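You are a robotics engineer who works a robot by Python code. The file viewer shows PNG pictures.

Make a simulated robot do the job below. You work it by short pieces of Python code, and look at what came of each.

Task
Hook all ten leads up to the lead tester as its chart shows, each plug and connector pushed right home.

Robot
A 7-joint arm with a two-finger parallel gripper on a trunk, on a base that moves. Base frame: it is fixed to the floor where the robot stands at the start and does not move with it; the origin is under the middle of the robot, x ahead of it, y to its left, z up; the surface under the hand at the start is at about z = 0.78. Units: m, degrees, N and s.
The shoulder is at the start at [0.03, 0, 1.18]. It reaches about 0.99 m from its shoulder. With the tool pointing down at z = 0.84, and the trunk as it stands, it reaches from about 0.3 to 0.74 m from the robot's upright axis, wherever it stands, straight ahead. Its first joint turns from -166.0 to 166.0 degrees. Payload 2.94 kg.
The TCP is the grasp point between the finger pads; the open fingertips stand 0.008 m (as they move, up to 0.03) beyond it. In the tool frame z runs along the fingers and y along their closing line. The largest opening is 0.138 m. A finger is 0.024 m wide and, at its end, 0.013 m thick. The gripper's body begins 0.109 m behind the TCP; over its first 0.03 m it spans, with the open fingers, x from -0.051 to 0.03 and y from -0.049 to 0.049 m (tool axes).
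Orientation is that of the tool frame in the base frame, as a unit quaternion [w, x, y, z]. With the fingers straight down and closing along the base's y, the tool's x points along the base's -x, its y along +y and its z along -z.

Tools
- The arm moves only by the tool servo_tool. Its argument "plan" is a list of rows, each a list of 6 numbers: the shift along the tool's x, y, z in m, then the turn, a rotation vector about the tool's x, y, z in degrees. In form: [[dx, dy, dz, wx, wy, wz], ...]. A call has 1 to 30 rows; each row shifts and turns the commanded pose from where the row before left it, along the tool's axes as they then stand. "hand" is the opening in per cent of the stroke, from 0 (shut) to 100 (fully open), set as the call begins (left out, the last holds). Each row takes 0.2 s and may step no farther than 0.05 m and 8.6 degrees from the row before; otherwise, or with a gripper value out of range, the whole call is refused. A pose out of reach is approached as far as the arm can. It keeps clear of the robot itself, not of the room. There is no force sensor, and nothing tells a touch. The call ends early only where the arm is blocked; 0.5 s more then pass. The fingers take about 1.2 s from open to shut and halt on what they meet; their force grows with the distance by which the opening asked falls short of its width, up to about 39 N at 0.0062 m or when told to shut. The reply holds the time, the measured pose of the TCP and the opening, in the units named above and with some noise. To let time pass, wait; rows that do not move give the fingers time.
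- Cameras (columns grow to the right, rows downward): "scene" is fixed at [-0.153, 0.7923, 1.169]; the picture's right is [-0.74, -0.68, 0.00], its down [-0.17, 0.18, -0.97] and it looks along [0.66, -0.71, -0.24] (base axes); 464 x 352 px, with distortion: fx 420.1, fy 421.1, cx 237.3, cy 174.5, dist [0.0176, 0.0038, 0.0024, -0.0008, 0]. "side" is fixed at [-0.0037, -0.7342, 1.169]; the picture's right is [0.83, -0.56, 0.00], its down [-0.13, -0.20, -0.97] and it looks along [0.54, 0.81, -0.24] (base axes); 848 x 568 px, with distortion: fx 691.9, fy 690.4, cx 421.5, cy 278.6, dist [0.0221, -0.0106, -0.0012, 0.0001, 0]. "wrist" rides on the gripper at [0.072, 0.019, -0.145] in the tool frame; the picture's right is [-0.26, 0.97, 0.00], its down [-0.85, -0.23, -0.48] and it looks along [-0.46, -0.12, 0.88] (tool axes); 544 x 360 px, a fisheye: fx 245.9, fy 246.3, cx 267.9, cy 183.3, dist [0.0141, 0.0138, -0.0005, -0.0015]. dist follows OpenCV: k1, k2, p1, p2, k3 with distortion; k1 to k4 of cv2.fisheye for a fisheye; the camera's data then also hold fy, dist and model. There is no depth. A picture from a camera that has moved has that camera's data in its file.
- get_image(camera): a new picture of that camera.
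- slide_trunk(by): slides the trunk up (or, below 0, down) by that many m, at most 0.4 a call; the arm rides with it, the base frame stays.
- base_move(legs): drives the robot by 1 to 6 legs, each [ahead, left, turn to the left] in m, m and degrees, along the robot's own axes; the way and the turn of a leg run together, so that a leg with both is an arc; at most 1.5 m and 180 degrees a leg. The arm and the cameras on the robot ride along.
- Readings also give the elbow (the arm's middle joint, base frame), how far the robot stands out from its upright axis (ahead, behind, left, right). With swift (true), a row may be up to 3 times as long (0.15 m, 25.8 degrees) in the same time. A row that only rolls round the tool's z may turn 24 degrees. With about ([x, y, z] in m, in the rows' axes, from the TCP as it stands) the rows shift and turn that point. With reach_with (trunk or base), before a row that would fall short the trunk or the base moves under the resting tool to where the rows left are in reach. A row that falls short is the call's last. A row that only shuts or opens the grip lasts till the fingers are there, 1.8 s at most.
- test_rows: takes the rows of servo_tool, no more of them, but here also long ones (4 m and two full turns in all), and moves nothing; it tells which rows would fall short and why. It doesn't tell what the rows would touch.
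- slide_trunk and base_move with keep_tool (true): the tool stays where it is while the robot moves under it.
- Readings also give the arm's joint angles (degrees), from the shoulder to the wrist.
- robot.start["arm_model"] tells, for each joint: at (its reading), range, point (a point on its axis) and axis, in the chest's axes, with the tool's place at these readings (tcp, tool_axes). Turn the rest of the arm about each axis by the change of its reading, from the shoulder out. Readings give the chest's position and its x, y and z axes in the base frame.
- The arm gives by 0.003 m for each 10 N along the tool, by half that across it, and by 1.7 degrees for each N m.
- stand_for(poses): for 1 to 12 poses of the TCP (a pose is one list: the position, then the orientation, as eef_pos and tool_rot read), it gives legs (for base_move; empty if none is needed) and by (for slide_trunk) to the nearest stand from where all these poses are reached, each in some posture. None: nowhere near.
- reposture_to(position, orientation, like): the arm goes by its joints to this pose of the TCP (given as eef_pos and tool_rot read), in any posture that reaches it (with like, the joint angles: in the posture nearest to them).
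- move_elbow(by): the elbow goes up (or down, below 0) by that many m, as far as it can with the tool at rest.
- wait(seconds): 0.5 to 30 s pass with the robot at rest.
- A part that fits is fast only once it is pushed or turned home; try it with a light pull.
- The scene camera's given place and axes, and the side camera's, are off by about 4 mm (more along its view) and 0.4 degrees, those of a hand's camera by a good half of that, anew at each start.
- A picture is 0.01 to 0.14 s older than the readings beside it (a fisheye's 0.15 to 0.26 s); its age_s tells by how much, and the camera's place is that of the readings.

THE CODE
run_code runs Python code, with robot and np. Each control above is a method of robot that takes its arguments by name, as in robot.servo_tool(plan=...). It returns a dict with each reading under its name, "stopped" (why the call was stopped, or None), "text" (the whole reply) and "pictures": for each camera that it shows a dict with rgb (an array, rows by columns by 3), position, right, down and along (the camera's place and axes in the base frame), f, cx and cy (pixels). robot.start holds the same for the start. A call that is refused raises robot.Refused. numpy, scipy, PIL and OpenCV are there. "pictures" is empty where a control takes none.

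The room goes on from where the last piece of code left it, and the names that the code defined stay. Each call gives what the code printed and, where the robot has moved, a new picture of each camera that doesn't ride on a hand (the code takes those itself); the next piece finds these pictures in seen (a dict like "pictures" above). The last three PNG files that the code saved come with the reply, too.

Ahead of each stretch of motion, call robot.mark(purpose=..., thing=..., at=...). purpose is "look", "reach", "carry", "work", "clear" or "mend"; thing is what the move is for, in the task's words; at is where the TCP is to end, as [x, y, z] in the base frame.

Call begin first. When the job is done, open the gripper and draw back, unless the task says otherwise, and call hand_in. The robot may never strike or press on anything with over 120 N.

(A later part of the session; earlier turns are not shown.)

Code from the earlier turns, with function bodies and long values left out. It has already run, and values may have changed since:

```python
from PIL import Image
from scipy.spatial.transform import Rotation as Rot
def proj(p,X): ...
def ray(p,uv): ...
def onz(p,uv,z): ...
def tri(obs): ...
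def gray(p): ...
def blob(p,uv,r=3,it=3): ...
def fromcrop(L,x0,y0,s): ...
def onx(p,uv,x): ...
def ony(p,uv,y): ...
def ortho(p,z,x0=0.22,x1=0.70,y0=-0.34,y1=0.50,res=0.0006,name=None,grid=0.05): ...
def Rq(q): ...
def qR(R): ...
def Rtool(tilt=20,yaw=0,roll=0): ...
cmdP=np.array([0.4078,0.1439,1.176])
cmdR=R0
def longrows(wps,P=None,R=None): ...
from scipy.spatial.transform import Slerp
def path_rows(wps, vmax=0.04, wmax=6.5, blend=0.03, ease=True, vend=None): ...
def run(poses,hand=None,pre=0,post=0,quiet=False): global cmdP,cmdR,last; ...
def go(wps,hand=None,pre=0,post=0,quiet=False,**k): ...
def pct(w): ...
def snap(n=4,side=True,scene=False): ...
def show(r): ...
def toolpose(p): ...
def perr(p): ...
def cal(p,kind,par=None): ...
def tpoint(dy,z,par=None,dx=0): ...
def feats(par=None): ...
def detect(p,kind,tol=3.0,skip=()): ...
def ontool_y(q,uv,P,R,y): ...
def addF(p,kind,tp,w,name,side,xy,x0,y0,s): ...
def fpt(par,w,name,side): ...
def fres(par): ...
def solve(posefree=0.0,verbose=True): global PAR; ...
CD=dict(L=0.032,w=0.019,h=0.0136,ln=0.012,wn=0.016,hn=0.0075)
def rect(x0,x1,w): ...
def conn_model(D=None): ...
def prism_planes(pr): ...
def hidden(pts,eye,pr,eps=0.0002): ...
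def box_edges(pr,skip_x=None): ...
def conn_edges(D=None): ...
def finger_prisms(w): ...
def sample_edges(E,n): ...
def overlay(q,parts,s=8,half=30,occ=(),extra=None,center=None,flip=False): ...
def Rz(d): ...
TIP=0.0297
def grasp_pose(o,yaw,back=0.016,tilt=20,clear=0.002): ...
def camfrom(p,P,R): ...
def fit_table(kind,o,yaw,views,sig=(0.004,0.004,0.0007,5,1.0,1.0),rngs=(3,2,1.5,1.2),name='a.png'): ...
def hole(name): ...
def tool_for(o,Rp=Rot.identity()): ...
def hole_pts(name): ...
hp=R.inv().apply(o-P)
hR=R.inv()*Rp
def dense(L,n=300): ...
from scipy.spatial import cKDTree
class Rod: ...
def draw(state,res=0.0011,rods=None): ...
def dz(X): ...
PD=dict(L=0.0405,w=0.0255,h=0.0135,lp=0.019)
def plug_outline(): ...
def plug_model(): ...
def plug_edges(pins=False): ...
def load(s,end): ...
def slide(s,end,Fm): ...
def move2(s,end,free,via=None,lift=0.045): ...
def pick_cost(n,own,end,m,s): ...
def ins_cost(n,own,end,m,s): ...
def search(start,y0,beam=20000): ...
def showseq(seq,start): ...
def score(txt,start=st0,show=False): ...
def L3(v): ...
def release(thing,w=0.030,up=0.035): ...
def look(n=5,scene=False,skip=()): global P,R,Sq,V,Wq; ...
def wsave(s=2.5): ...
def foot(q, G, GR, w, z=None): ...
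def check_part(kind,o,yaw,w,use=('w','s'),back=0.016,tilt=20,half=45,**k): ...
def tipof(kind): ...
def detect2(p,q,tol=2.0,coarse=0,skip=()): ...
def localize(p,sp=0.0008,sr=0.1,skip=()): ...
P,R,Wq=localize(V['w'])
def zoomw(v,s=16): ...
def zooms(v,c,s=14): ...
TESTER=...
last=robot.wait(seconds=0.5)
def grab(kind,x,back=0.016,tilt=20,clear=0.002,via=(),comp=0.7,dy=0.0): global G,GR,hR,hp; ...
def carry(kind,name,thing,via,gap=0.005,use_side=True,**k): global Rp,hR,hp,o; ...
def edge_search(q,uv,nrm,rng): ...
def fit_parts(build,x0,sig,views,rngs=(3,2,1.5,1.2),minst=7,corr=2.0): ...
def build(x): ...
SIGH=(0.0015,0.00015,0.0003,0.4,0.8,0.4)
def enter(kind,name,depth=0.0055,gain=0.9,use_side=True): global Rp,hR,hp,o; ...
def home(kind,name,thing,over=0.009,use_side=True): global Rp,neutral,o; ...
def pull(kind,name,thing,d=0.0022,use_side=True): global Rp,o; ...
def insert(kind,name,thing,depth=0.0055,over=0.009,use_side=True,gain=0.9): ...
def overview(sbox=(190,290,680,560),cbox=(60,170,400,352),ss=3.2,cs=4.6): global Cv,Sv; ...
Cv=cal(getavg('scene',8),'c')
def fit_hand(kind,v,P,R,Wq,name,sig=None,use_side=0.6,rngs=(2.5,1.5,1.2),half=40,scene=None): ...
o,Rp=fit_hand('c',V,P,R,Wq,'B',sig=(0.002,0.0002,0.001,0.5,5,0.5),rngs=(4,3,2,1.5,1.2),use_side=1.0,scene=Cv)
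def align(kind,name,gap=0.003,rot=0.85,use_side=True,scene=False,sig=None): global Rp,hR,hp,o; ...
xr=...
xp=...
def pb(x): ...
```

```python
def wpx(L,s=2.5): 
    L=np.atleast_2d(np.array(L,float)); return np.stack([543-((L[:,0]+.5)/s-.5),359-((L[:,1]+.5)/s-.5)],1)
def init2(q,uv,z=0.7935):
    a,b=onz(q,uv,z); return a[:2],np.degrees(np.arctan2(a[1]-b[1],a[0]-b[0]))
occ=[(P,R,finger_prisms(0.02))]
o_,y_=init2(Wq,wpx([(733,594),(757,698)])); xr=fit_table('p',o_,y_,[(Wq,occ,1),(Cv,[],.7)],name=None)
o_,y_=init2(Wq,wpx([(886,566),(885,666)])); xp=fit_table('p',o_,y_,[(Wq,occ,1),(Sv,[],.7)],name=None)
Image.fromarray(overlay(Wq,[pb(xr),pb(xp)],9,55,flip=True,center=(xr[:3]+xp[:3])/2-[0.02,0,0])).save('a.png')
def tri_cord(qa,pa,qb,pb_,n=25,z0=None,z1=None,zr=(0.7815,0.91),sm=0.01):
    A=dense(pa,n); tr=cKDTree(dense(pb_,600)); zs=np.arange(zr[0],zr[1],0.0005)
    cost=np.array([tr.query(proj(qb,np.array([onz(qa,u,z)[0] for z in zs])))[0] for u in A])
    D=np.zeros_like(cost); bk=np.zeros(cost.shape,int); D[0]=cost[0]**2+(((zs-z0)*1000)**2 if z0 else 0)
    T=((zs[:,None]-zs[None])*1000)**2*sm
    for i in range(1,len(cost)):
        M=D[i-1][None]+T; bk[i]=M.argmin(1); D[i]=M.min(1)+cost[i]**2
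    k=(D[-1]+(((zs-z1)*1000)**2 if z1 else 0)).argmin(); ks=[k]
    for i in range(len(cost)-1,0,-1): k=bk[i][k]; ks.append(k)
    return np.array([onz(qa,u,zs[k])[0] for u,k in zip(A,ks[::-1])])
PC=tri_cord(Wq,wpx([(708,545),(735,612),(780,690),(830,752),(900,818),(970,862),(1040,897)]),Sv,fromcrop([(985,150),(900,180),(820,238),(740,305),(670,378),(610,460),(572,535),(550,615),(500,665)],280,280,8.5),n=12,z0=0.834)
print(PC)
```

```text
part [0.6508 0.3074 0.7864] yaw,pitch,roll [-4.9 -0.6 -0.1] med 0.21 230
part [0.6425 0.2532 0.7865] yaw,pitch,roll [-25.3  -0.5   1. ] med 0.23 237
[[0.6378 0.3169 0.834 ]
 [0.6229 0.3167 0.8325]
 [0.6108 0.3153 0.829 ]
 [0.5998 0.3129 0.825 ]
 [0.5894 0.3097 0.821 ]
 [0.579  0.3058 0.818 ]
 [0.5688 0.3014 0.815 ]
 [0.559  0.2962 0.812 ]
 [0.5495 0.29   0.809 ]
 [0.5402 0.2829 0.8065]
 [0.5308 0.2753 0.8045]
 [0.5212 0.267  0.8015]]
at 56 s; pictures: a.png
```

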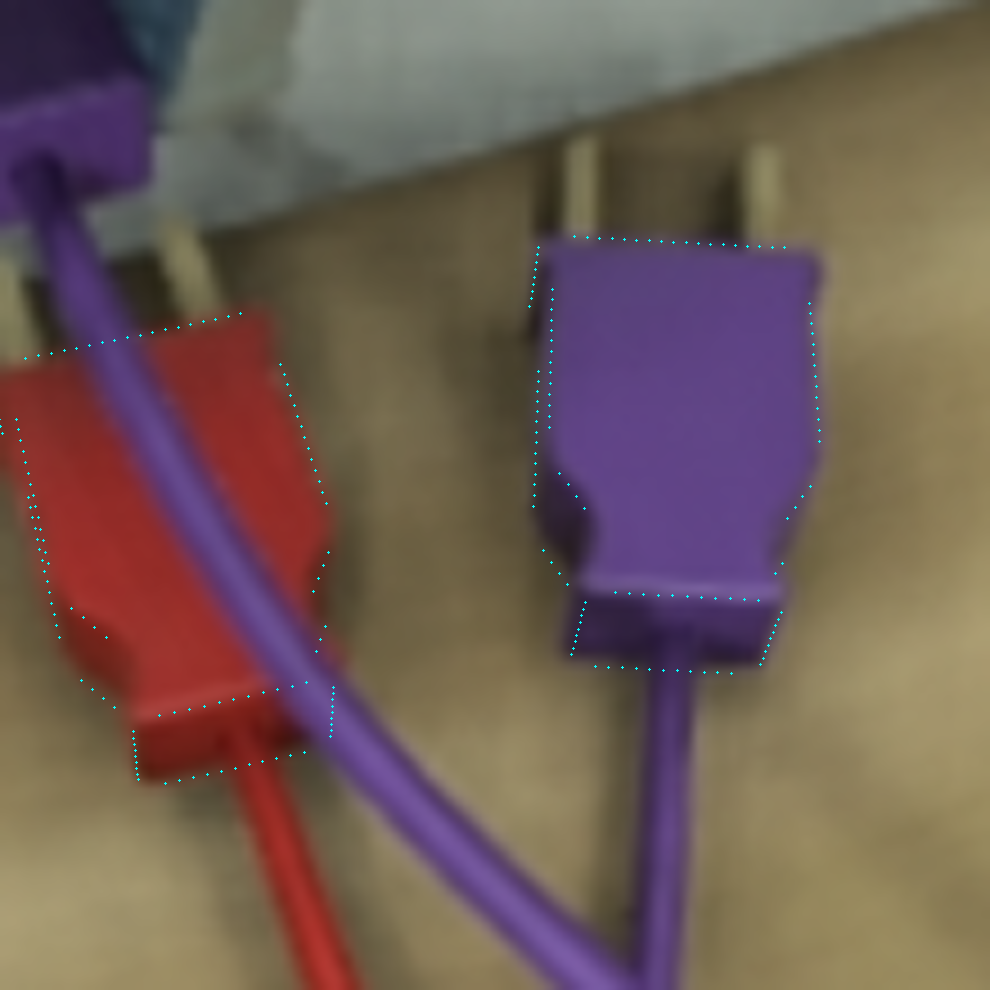

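```python
def tipto(tip,R): return np.array(tip,float)-R.apply([0,0,TIP])
GR=Rtool(40,xr[3]); G,_=grasp_pose(xr[:2],xr[3],0.0135,40,0.0015)
wps=[(tipto([0.625,0.285,0.868],GR),Rtool(33,-3)),(tipto([0.615,0.268,0.84],GR),GR),(tipto([0.621,0.268,0.807],GR),GR)]
print(robot.test_rows(plan=longrows([(cmdP+cmdR.apply([0,0,-0.035]),cmdR)]+wps+[(G,GR),(tipto([0.655,0.317,0.905],GR),Rtool(40))]))['text'])
release('purple connector',w=0.032)
robot.mark(purpose='reach',thing='red plug',at=L3(G))
go(wps,post=2,vmax=0.03,blend=0.015)
look(scene=True); wsave(); overview((330,250,470,350),(80,170,200,270),9,9)
```

```text
every row is in reach
t 57.5 n=4 cmd [0.6266 0.318  0.8919] err mm [-0.2 -0.4  0.9] rot [ 0.05 -0.06  0.1 ] open 32.0 
t 59.2 n=8 cmd [0.602  0.2696 0.8298] err mm [-0.5  0.2  0.5] rot [-0.13 -0.02  0.18] open 32.0 
loc n=14 shift [-1.16 -1.62  1.19] rms 0.09 | true-cmd [-1.94  0.17  0.92] [-0.29  0.04  0.09]
at 59 s; pictures: scene, side, w.png, b.png, c.png
```

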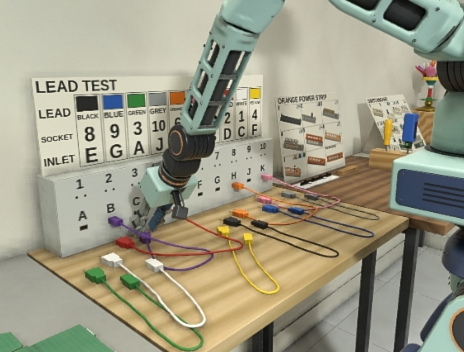

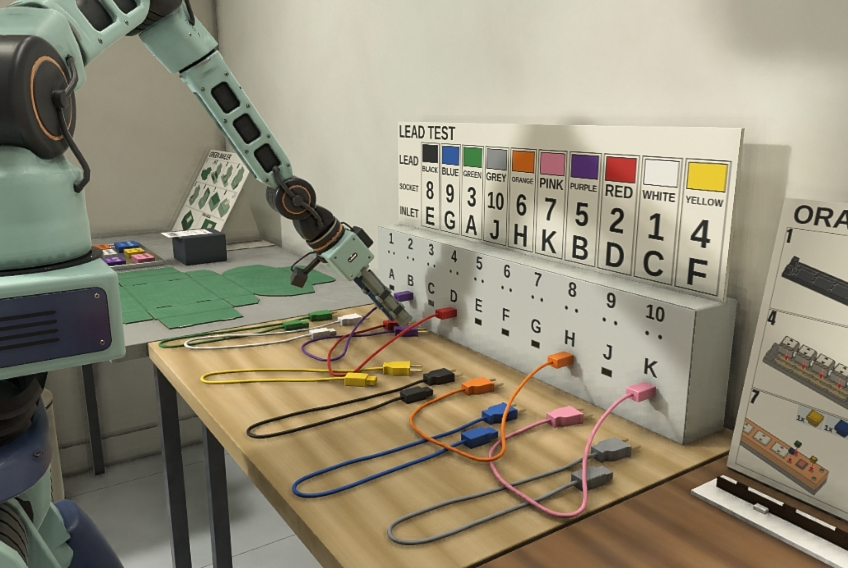

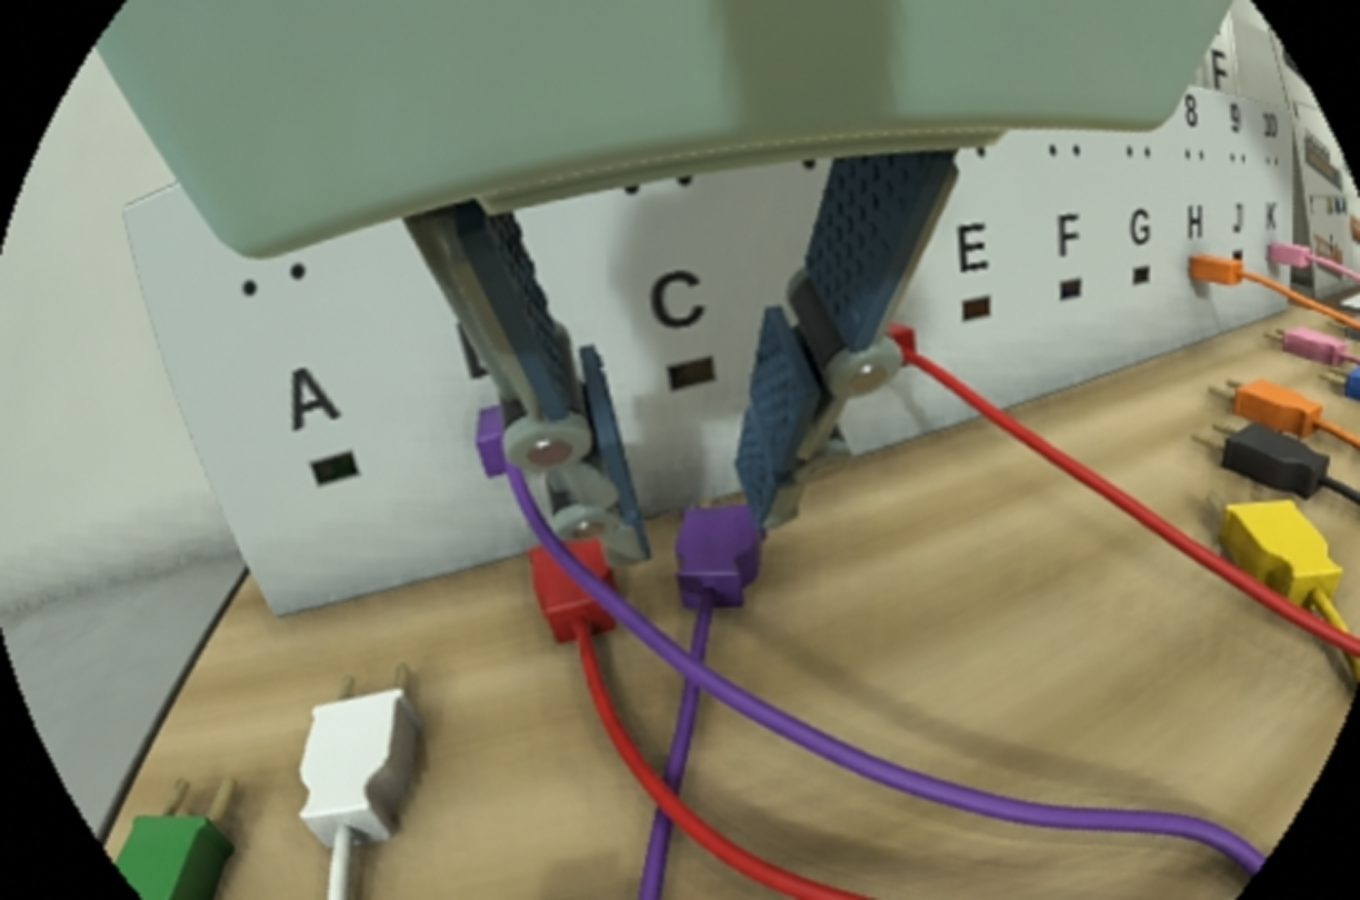

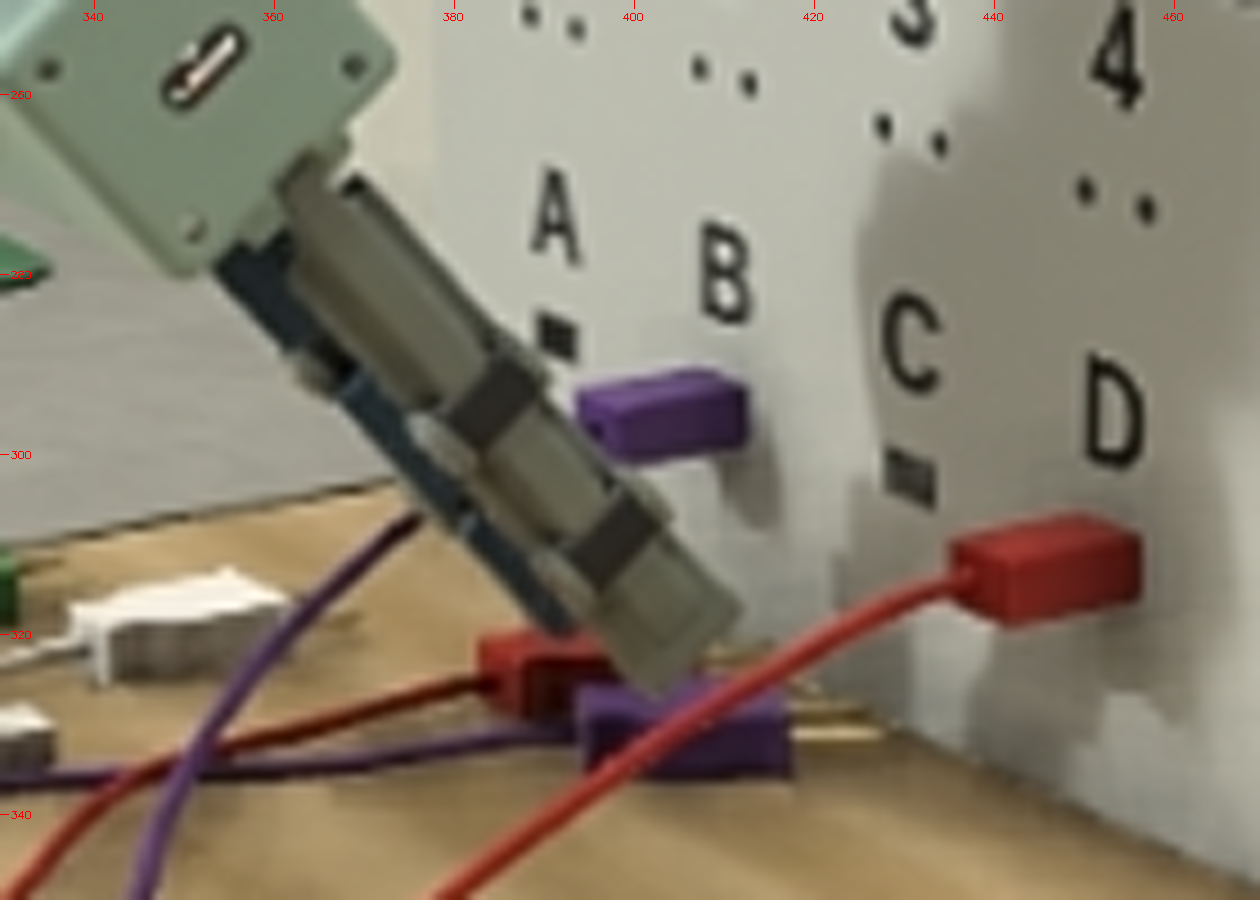

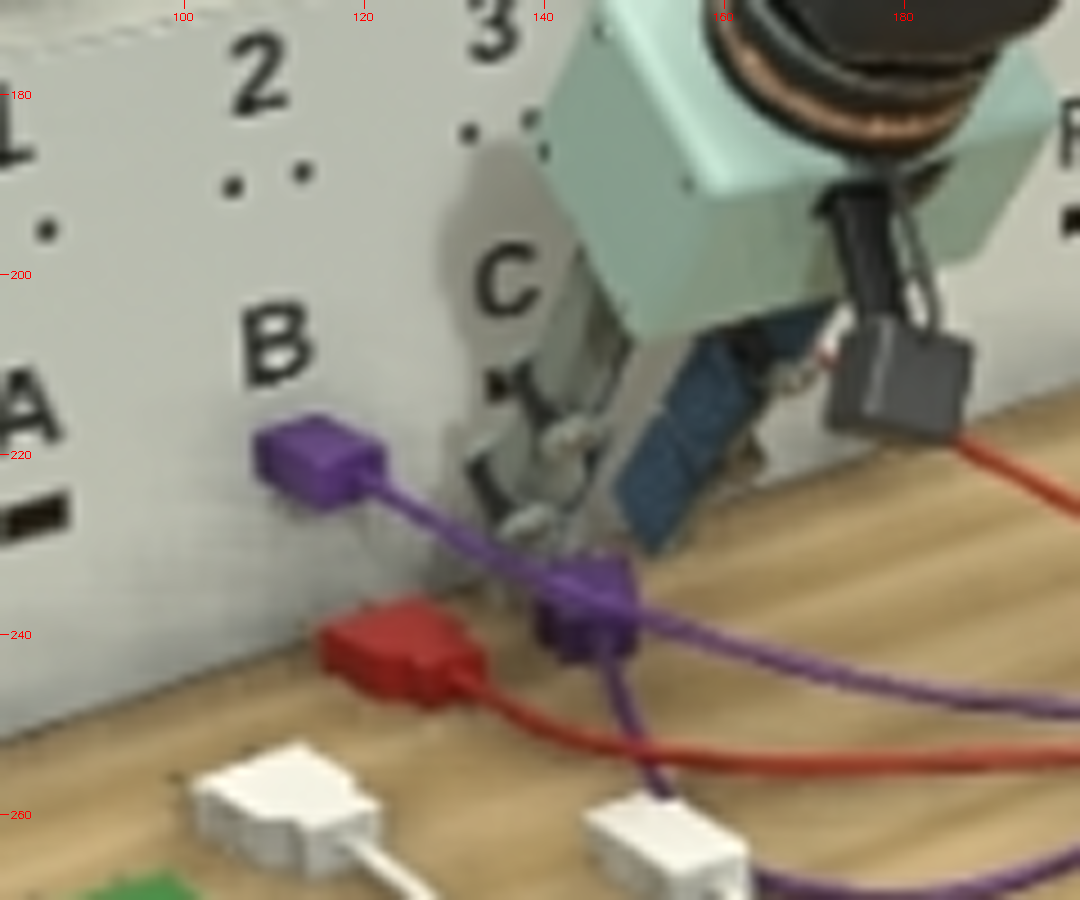

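```python
go([(tipto([0.619,0.3102,0.805],GR),GR)],post=2,vmax=0.014)
look(scene=True); wsave(); overview((330,250,470,350),(80,170,200,270),9,9)
```

```text
t 60.9 n=7 cmd [0.6    0.3118 0.8278] err mm [ 0.2 -1.3  0.9] rot [-0.15  0.09 -0.08] open 32.0 
loc n=10 shift [-0.32  0.13 -0.91] rms 0.04 | true-cmd [ 0.49 -1.04  0.08] [-0.24  0.1  -0.08]
at 61 s; pictures: scene, side, w.png, b.png, c.png
```

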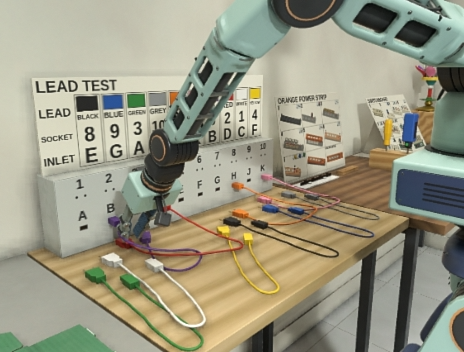

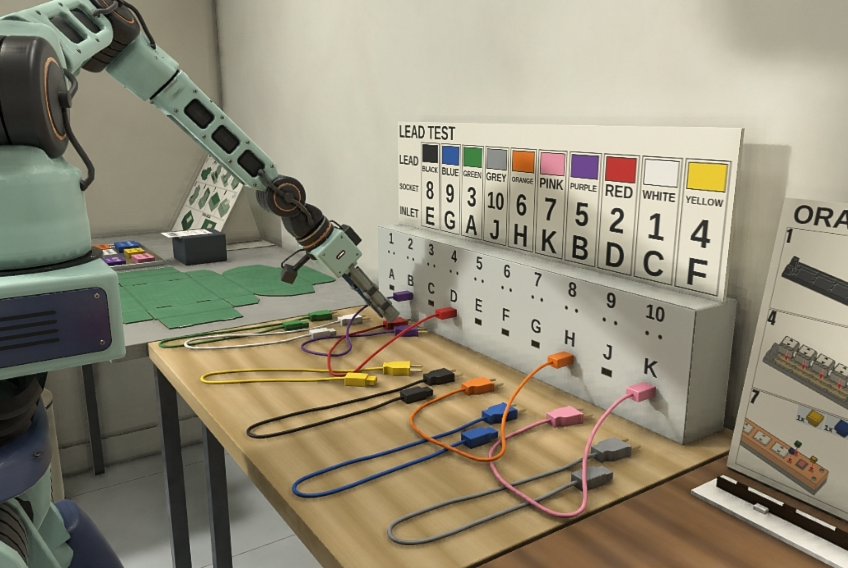

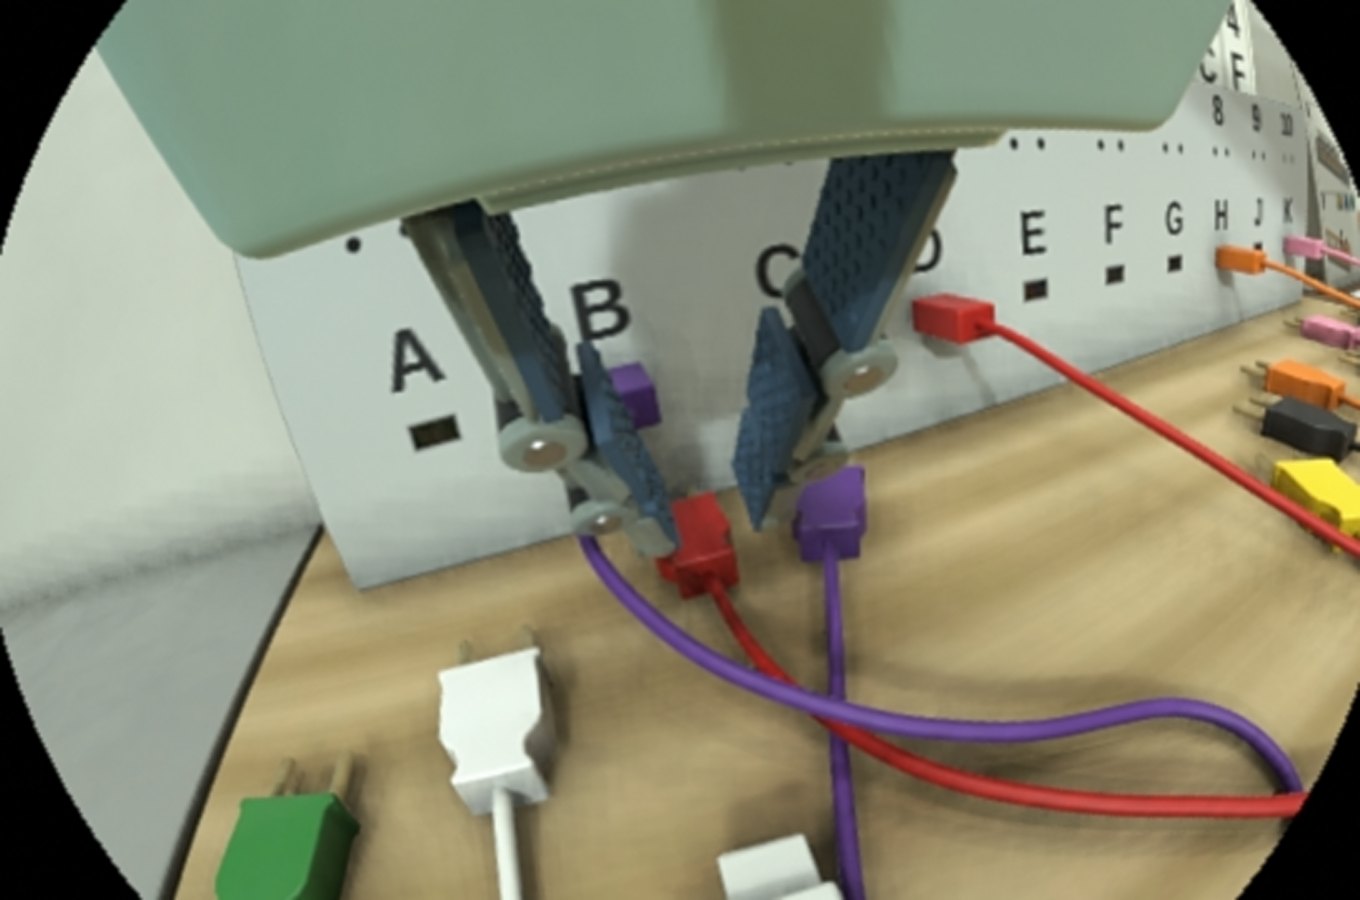

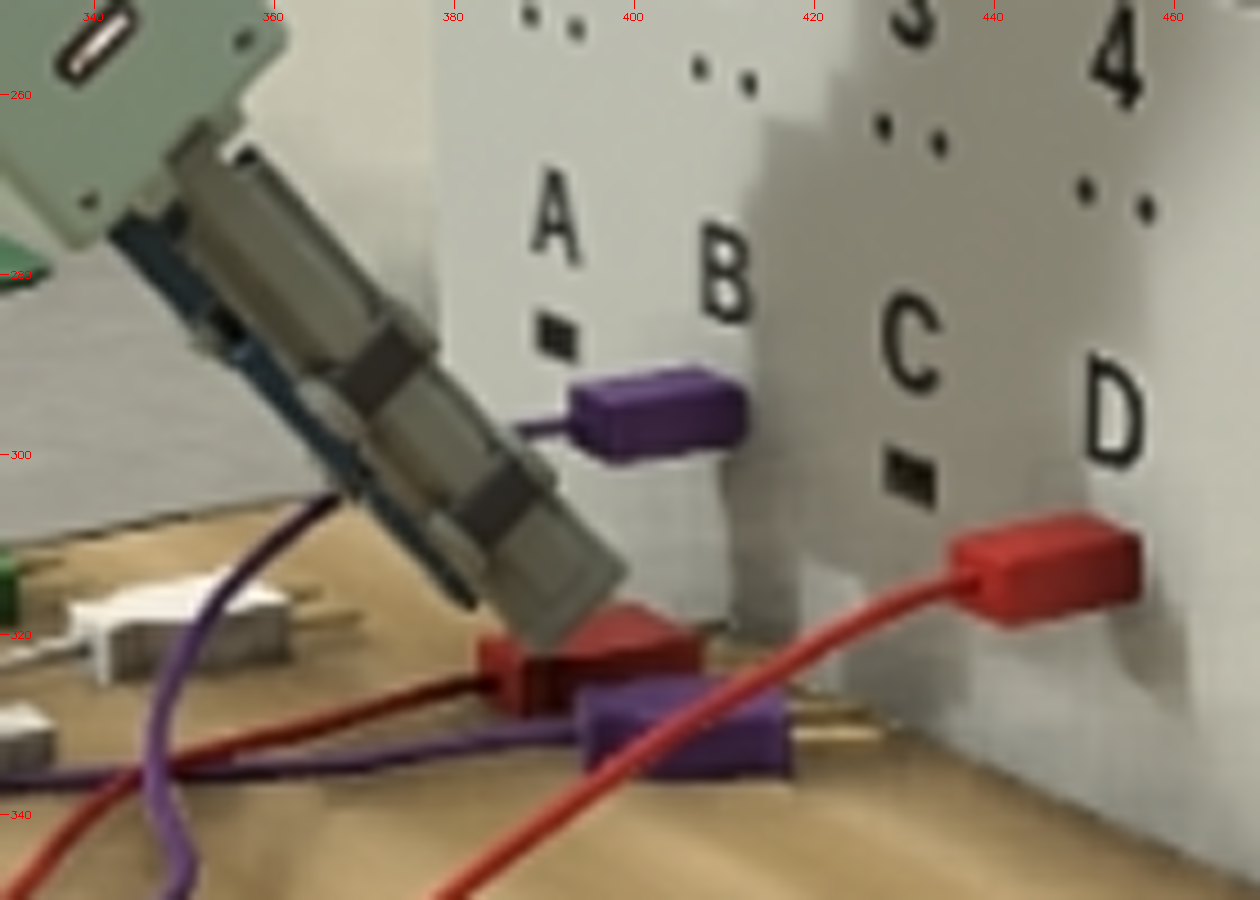

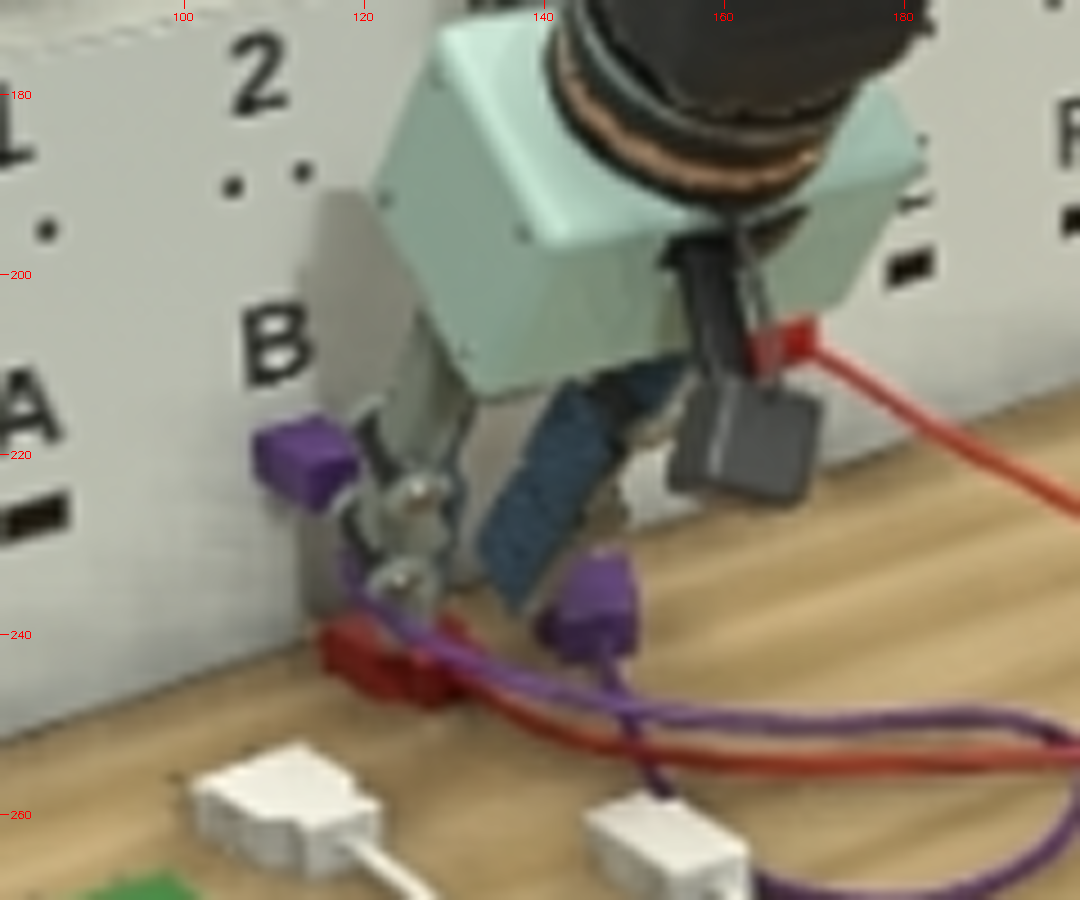

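```python
go([(tipto([0.619,0.3192,0.805],GR),GR)],hand=pct(0.049),post=3,vmax=0.01)
look(scene=True); wsave(); overview((330,250,470,350),(80,170,200,270),9,9)
occ=[(P,R,finger_prisms(0.049))]
ex=foot(Wq,P,R,0.049)
Image.fromarray(overlay(Wq,[pb(xr)],9,55,flip=True,extra=ex)).save('b.png')
```

```text
t 62.1 n=6 cmd [0.6    0.3208 0.8278] err mm [ 0.6 -2.  -0.8] rot [-0.15  0.09 -0.08] open 49.2 
loc n=10 shift [-0.2  -0.79 -1.83] rms 0.12 | true-cmd [ 0.09 -2.5  -1.19] [-0.33  0.13 -0.2 ]
at 62 s; pictures: scene, side, w.png, c.png, b.png
```

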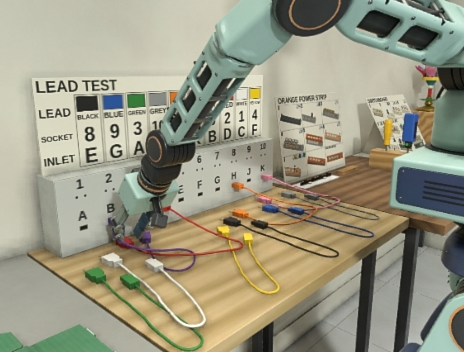

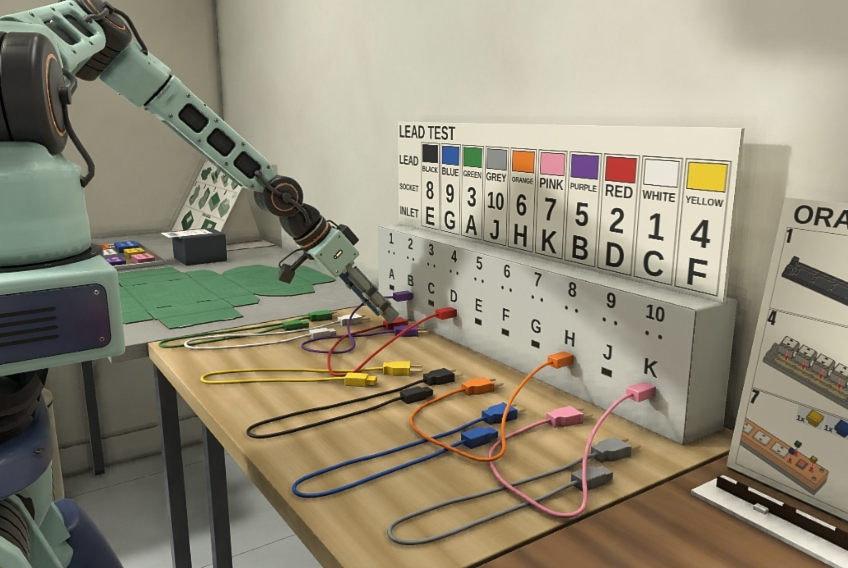

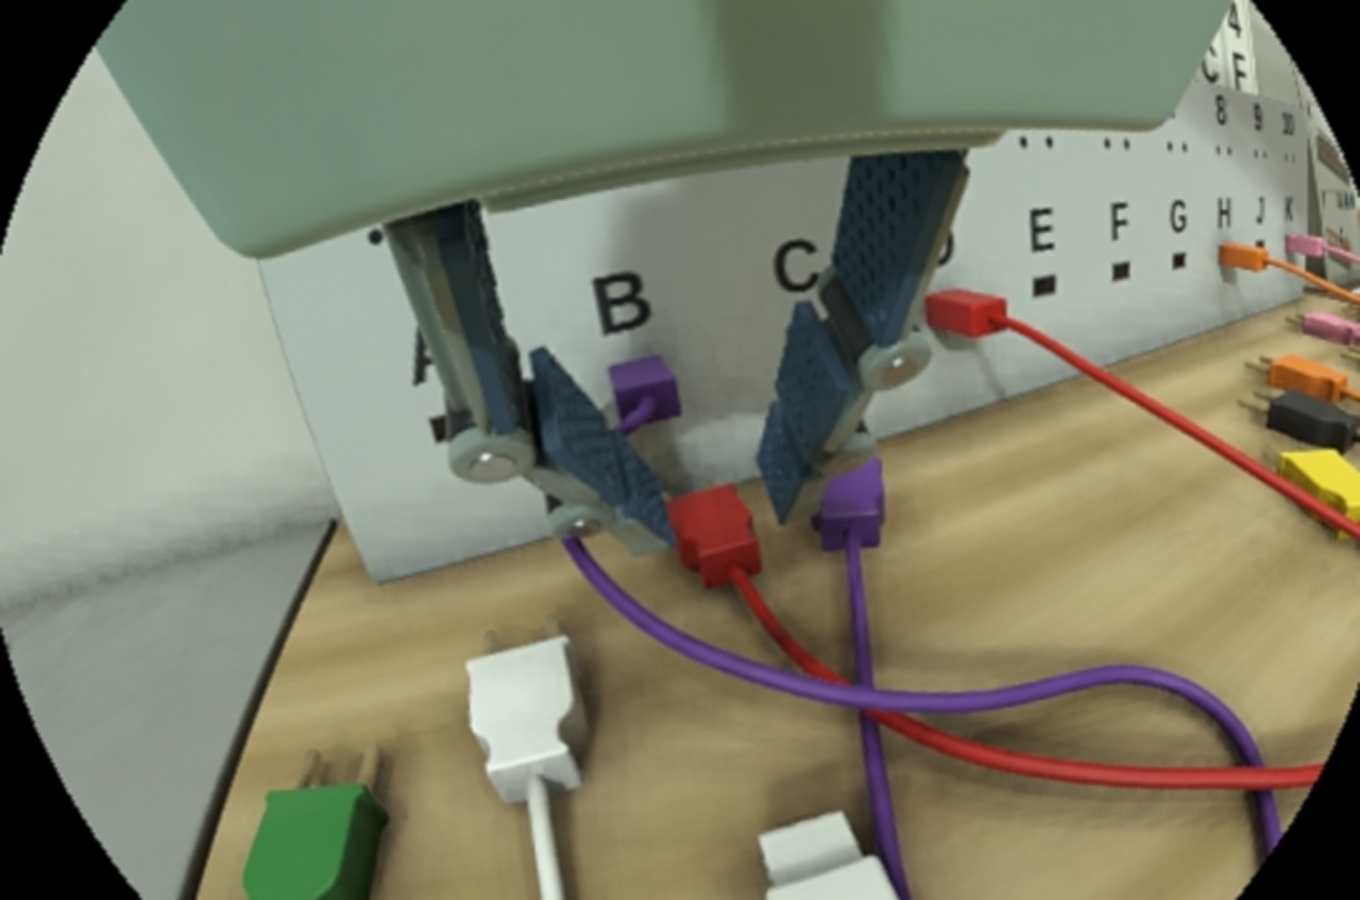

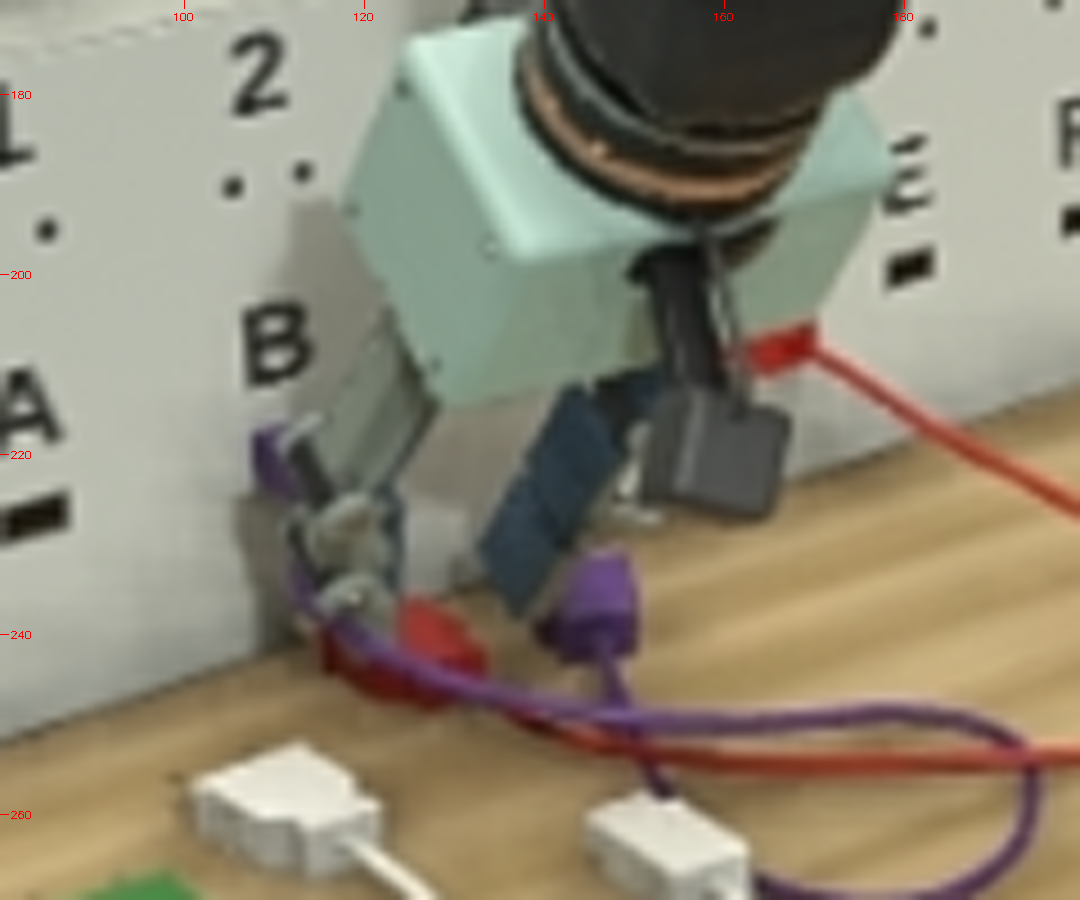

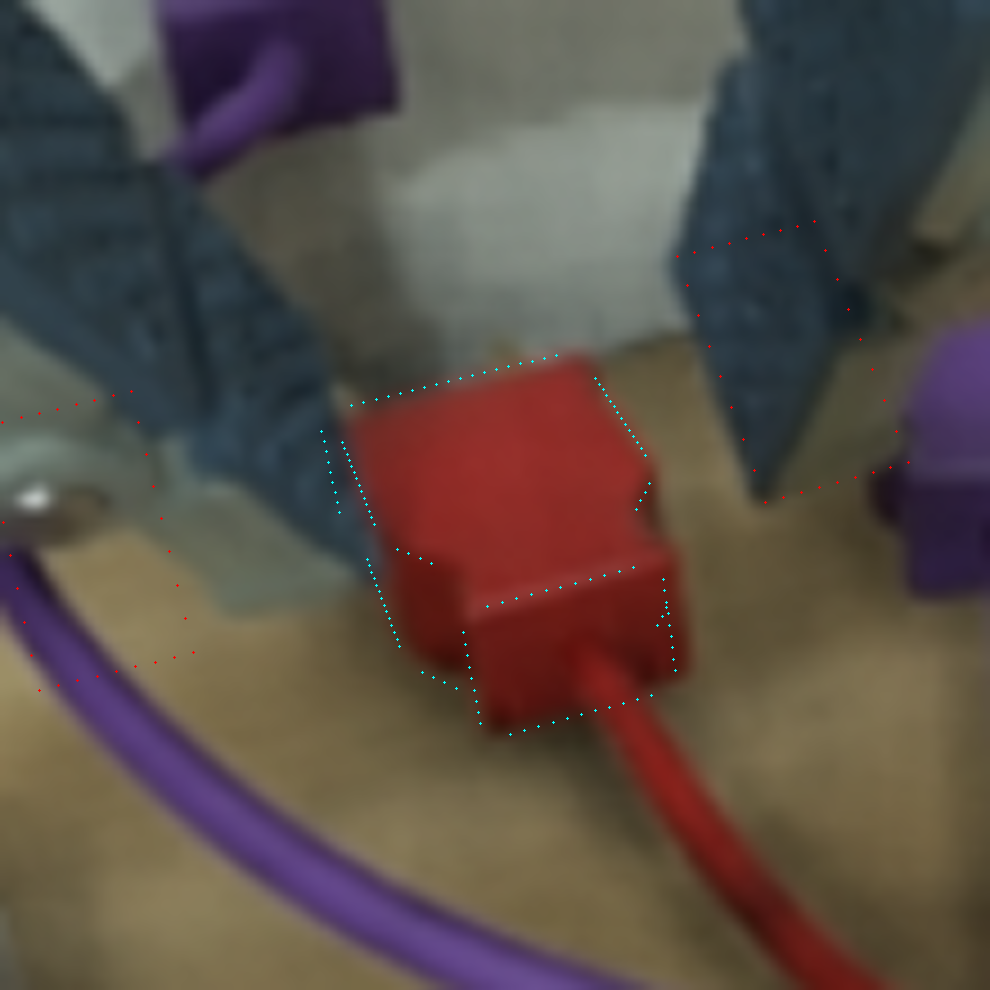

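```python
go([(tipto([0.623,0.3192,0.7975],GR),GR)],post=2,vmax=0.006)
look(scene=True); wsave()
Image.fromarray(overlay(Wq,[pb(xr)],9,55,flip=True,extra=foot(Wq,P,R,0.049))).save('b.png')
```

```text
t 63.5 n=6 cmd [0.604  0.3208 0.8203] err mm [ 0.2 -0.   1. ] rot [-0.15  0.09 -0.08] open 49.2 
loc n=5 shift [-0.28 -0.78  0.88] rms 0.03 | true-cmd [-0.66 -0.85  0.17] [-0.19  0.1  -0.11]
at 64 s; pictures: scene, side, w.png, b.png
```

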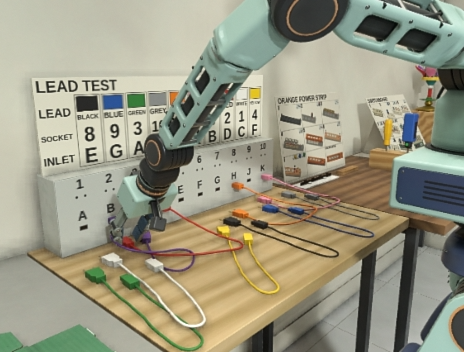

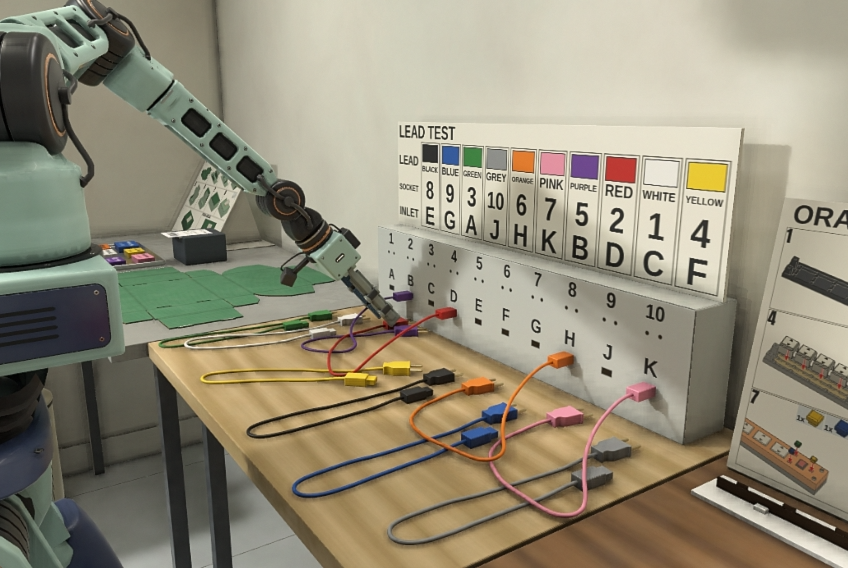

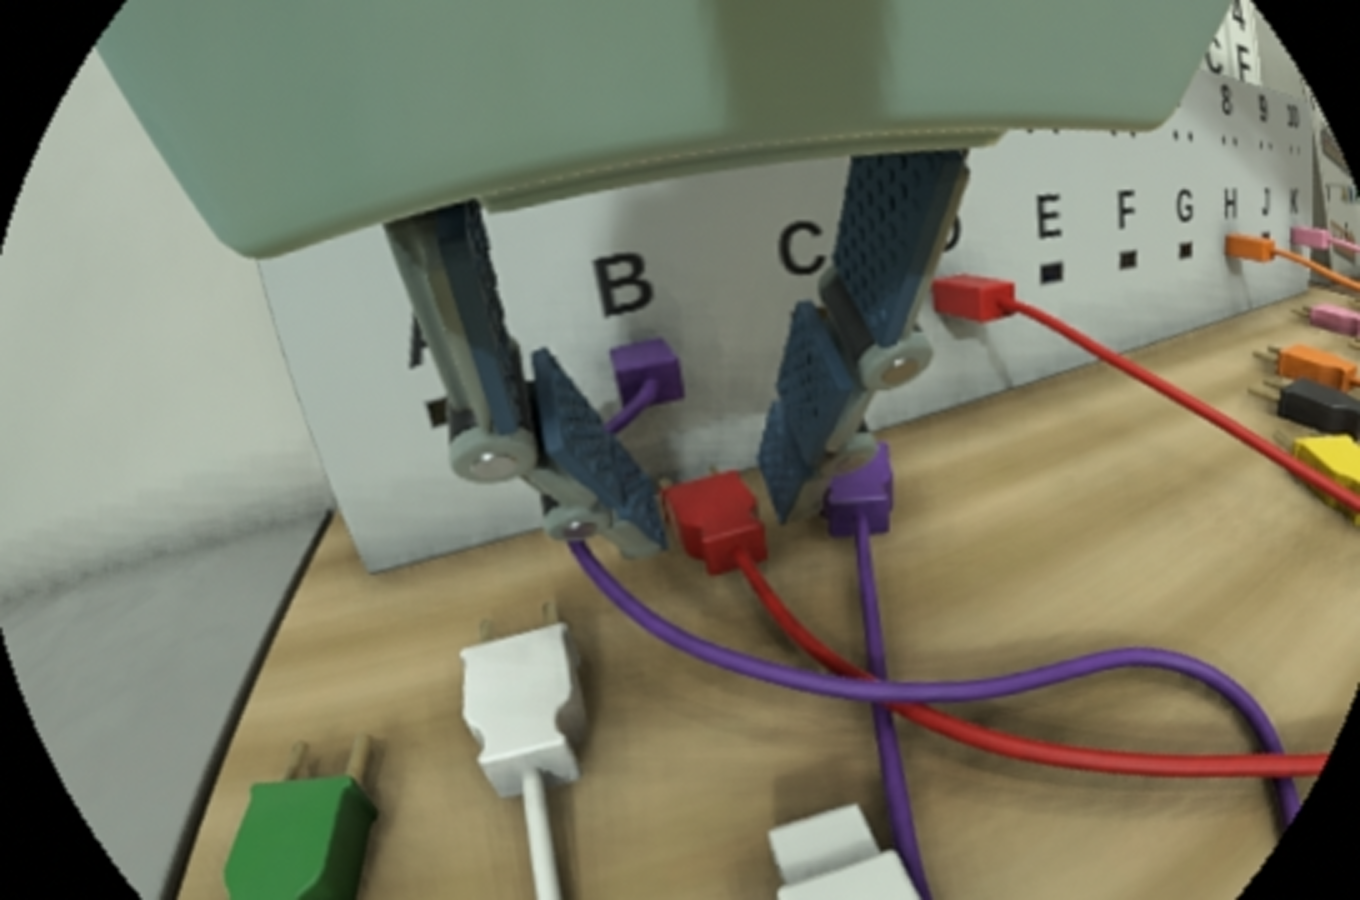

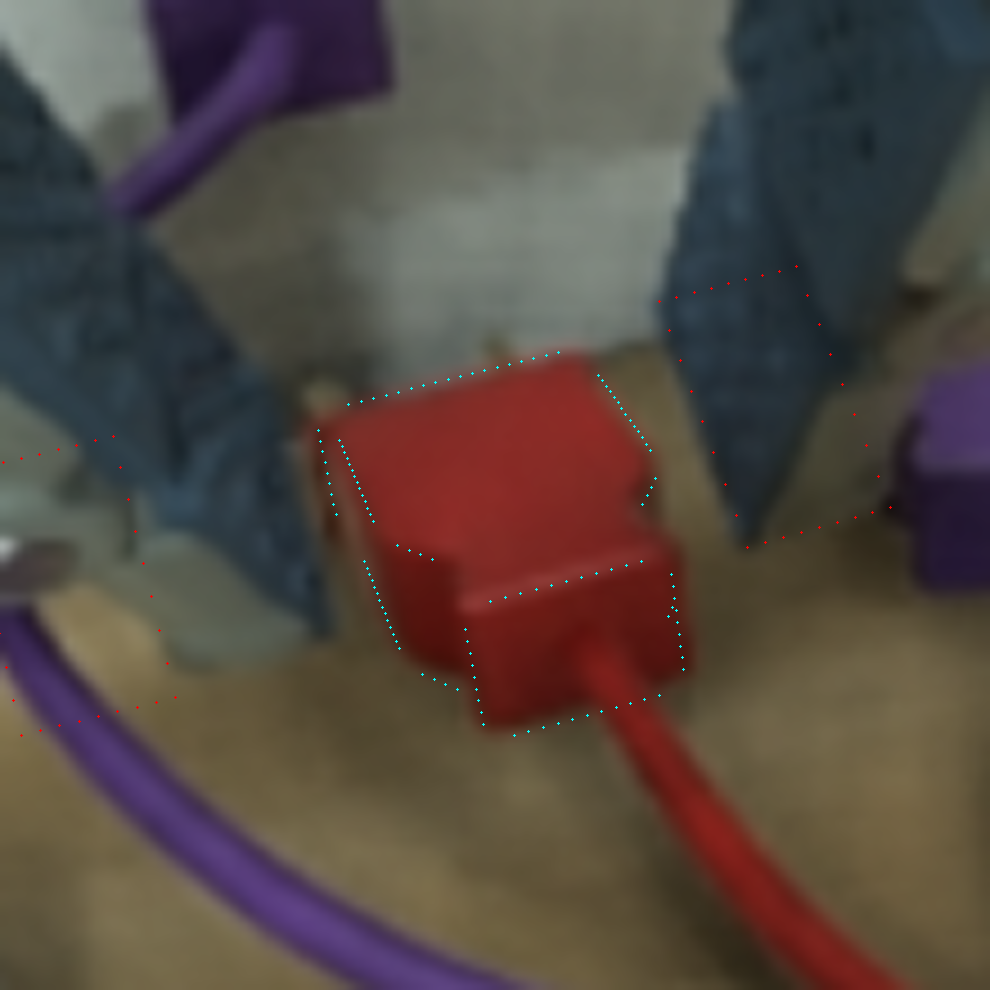

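```python
Gd=G+Rz(xr[3]).apply([0,0.0082,0])
go([(Gd,GR)],post=1,vmax=0.007)
run([(G+Rz(xr[3]).apply([0,0.004,0]),GR),(G+Rz(xr[3]).apply([0,0.001,0]),GR)],hand=0,post=3)
look(scene=True); wsave()
occ=[(P,R,finger_prisms(last['opening']))]
x=fit_table('p',xr[:2],xr[3],[(Wq,occ,1),(cal(V['c'],'c'),occ,0.5)],sig=(0.002,0.002,0.0005,3,2,2))
print(R.inv().apply(x[:3]-P))
```

```text
t 64.9 n=6 cmd [0.619  0.3183 0.812 ] err mm [ 0.5 -0.7  0.8] rot [-0.19  0.09  0.03] open 49.2 
t 66.2 n=5 cmd [0.6184 0.3112 0.812 ] err mm [-0.  -0.4  0.4] rot [-0.2  -0.02  0.03] open 28.0 
loc n=6 shift [-0.63 -0.22 -0.88] rms 0.04 | true-cmd [-0.83 -0.26 -0.02] [-0.13  0.02  0.05]
part [0.65   0.3078 0.7866] yaw,pitch,roll [-5.1  1.2 -0.2] med 0.32 140
[-0.0087 -0.0003  0.0403]
at 66 s; pictures: scene, side, w.png, a.png
```

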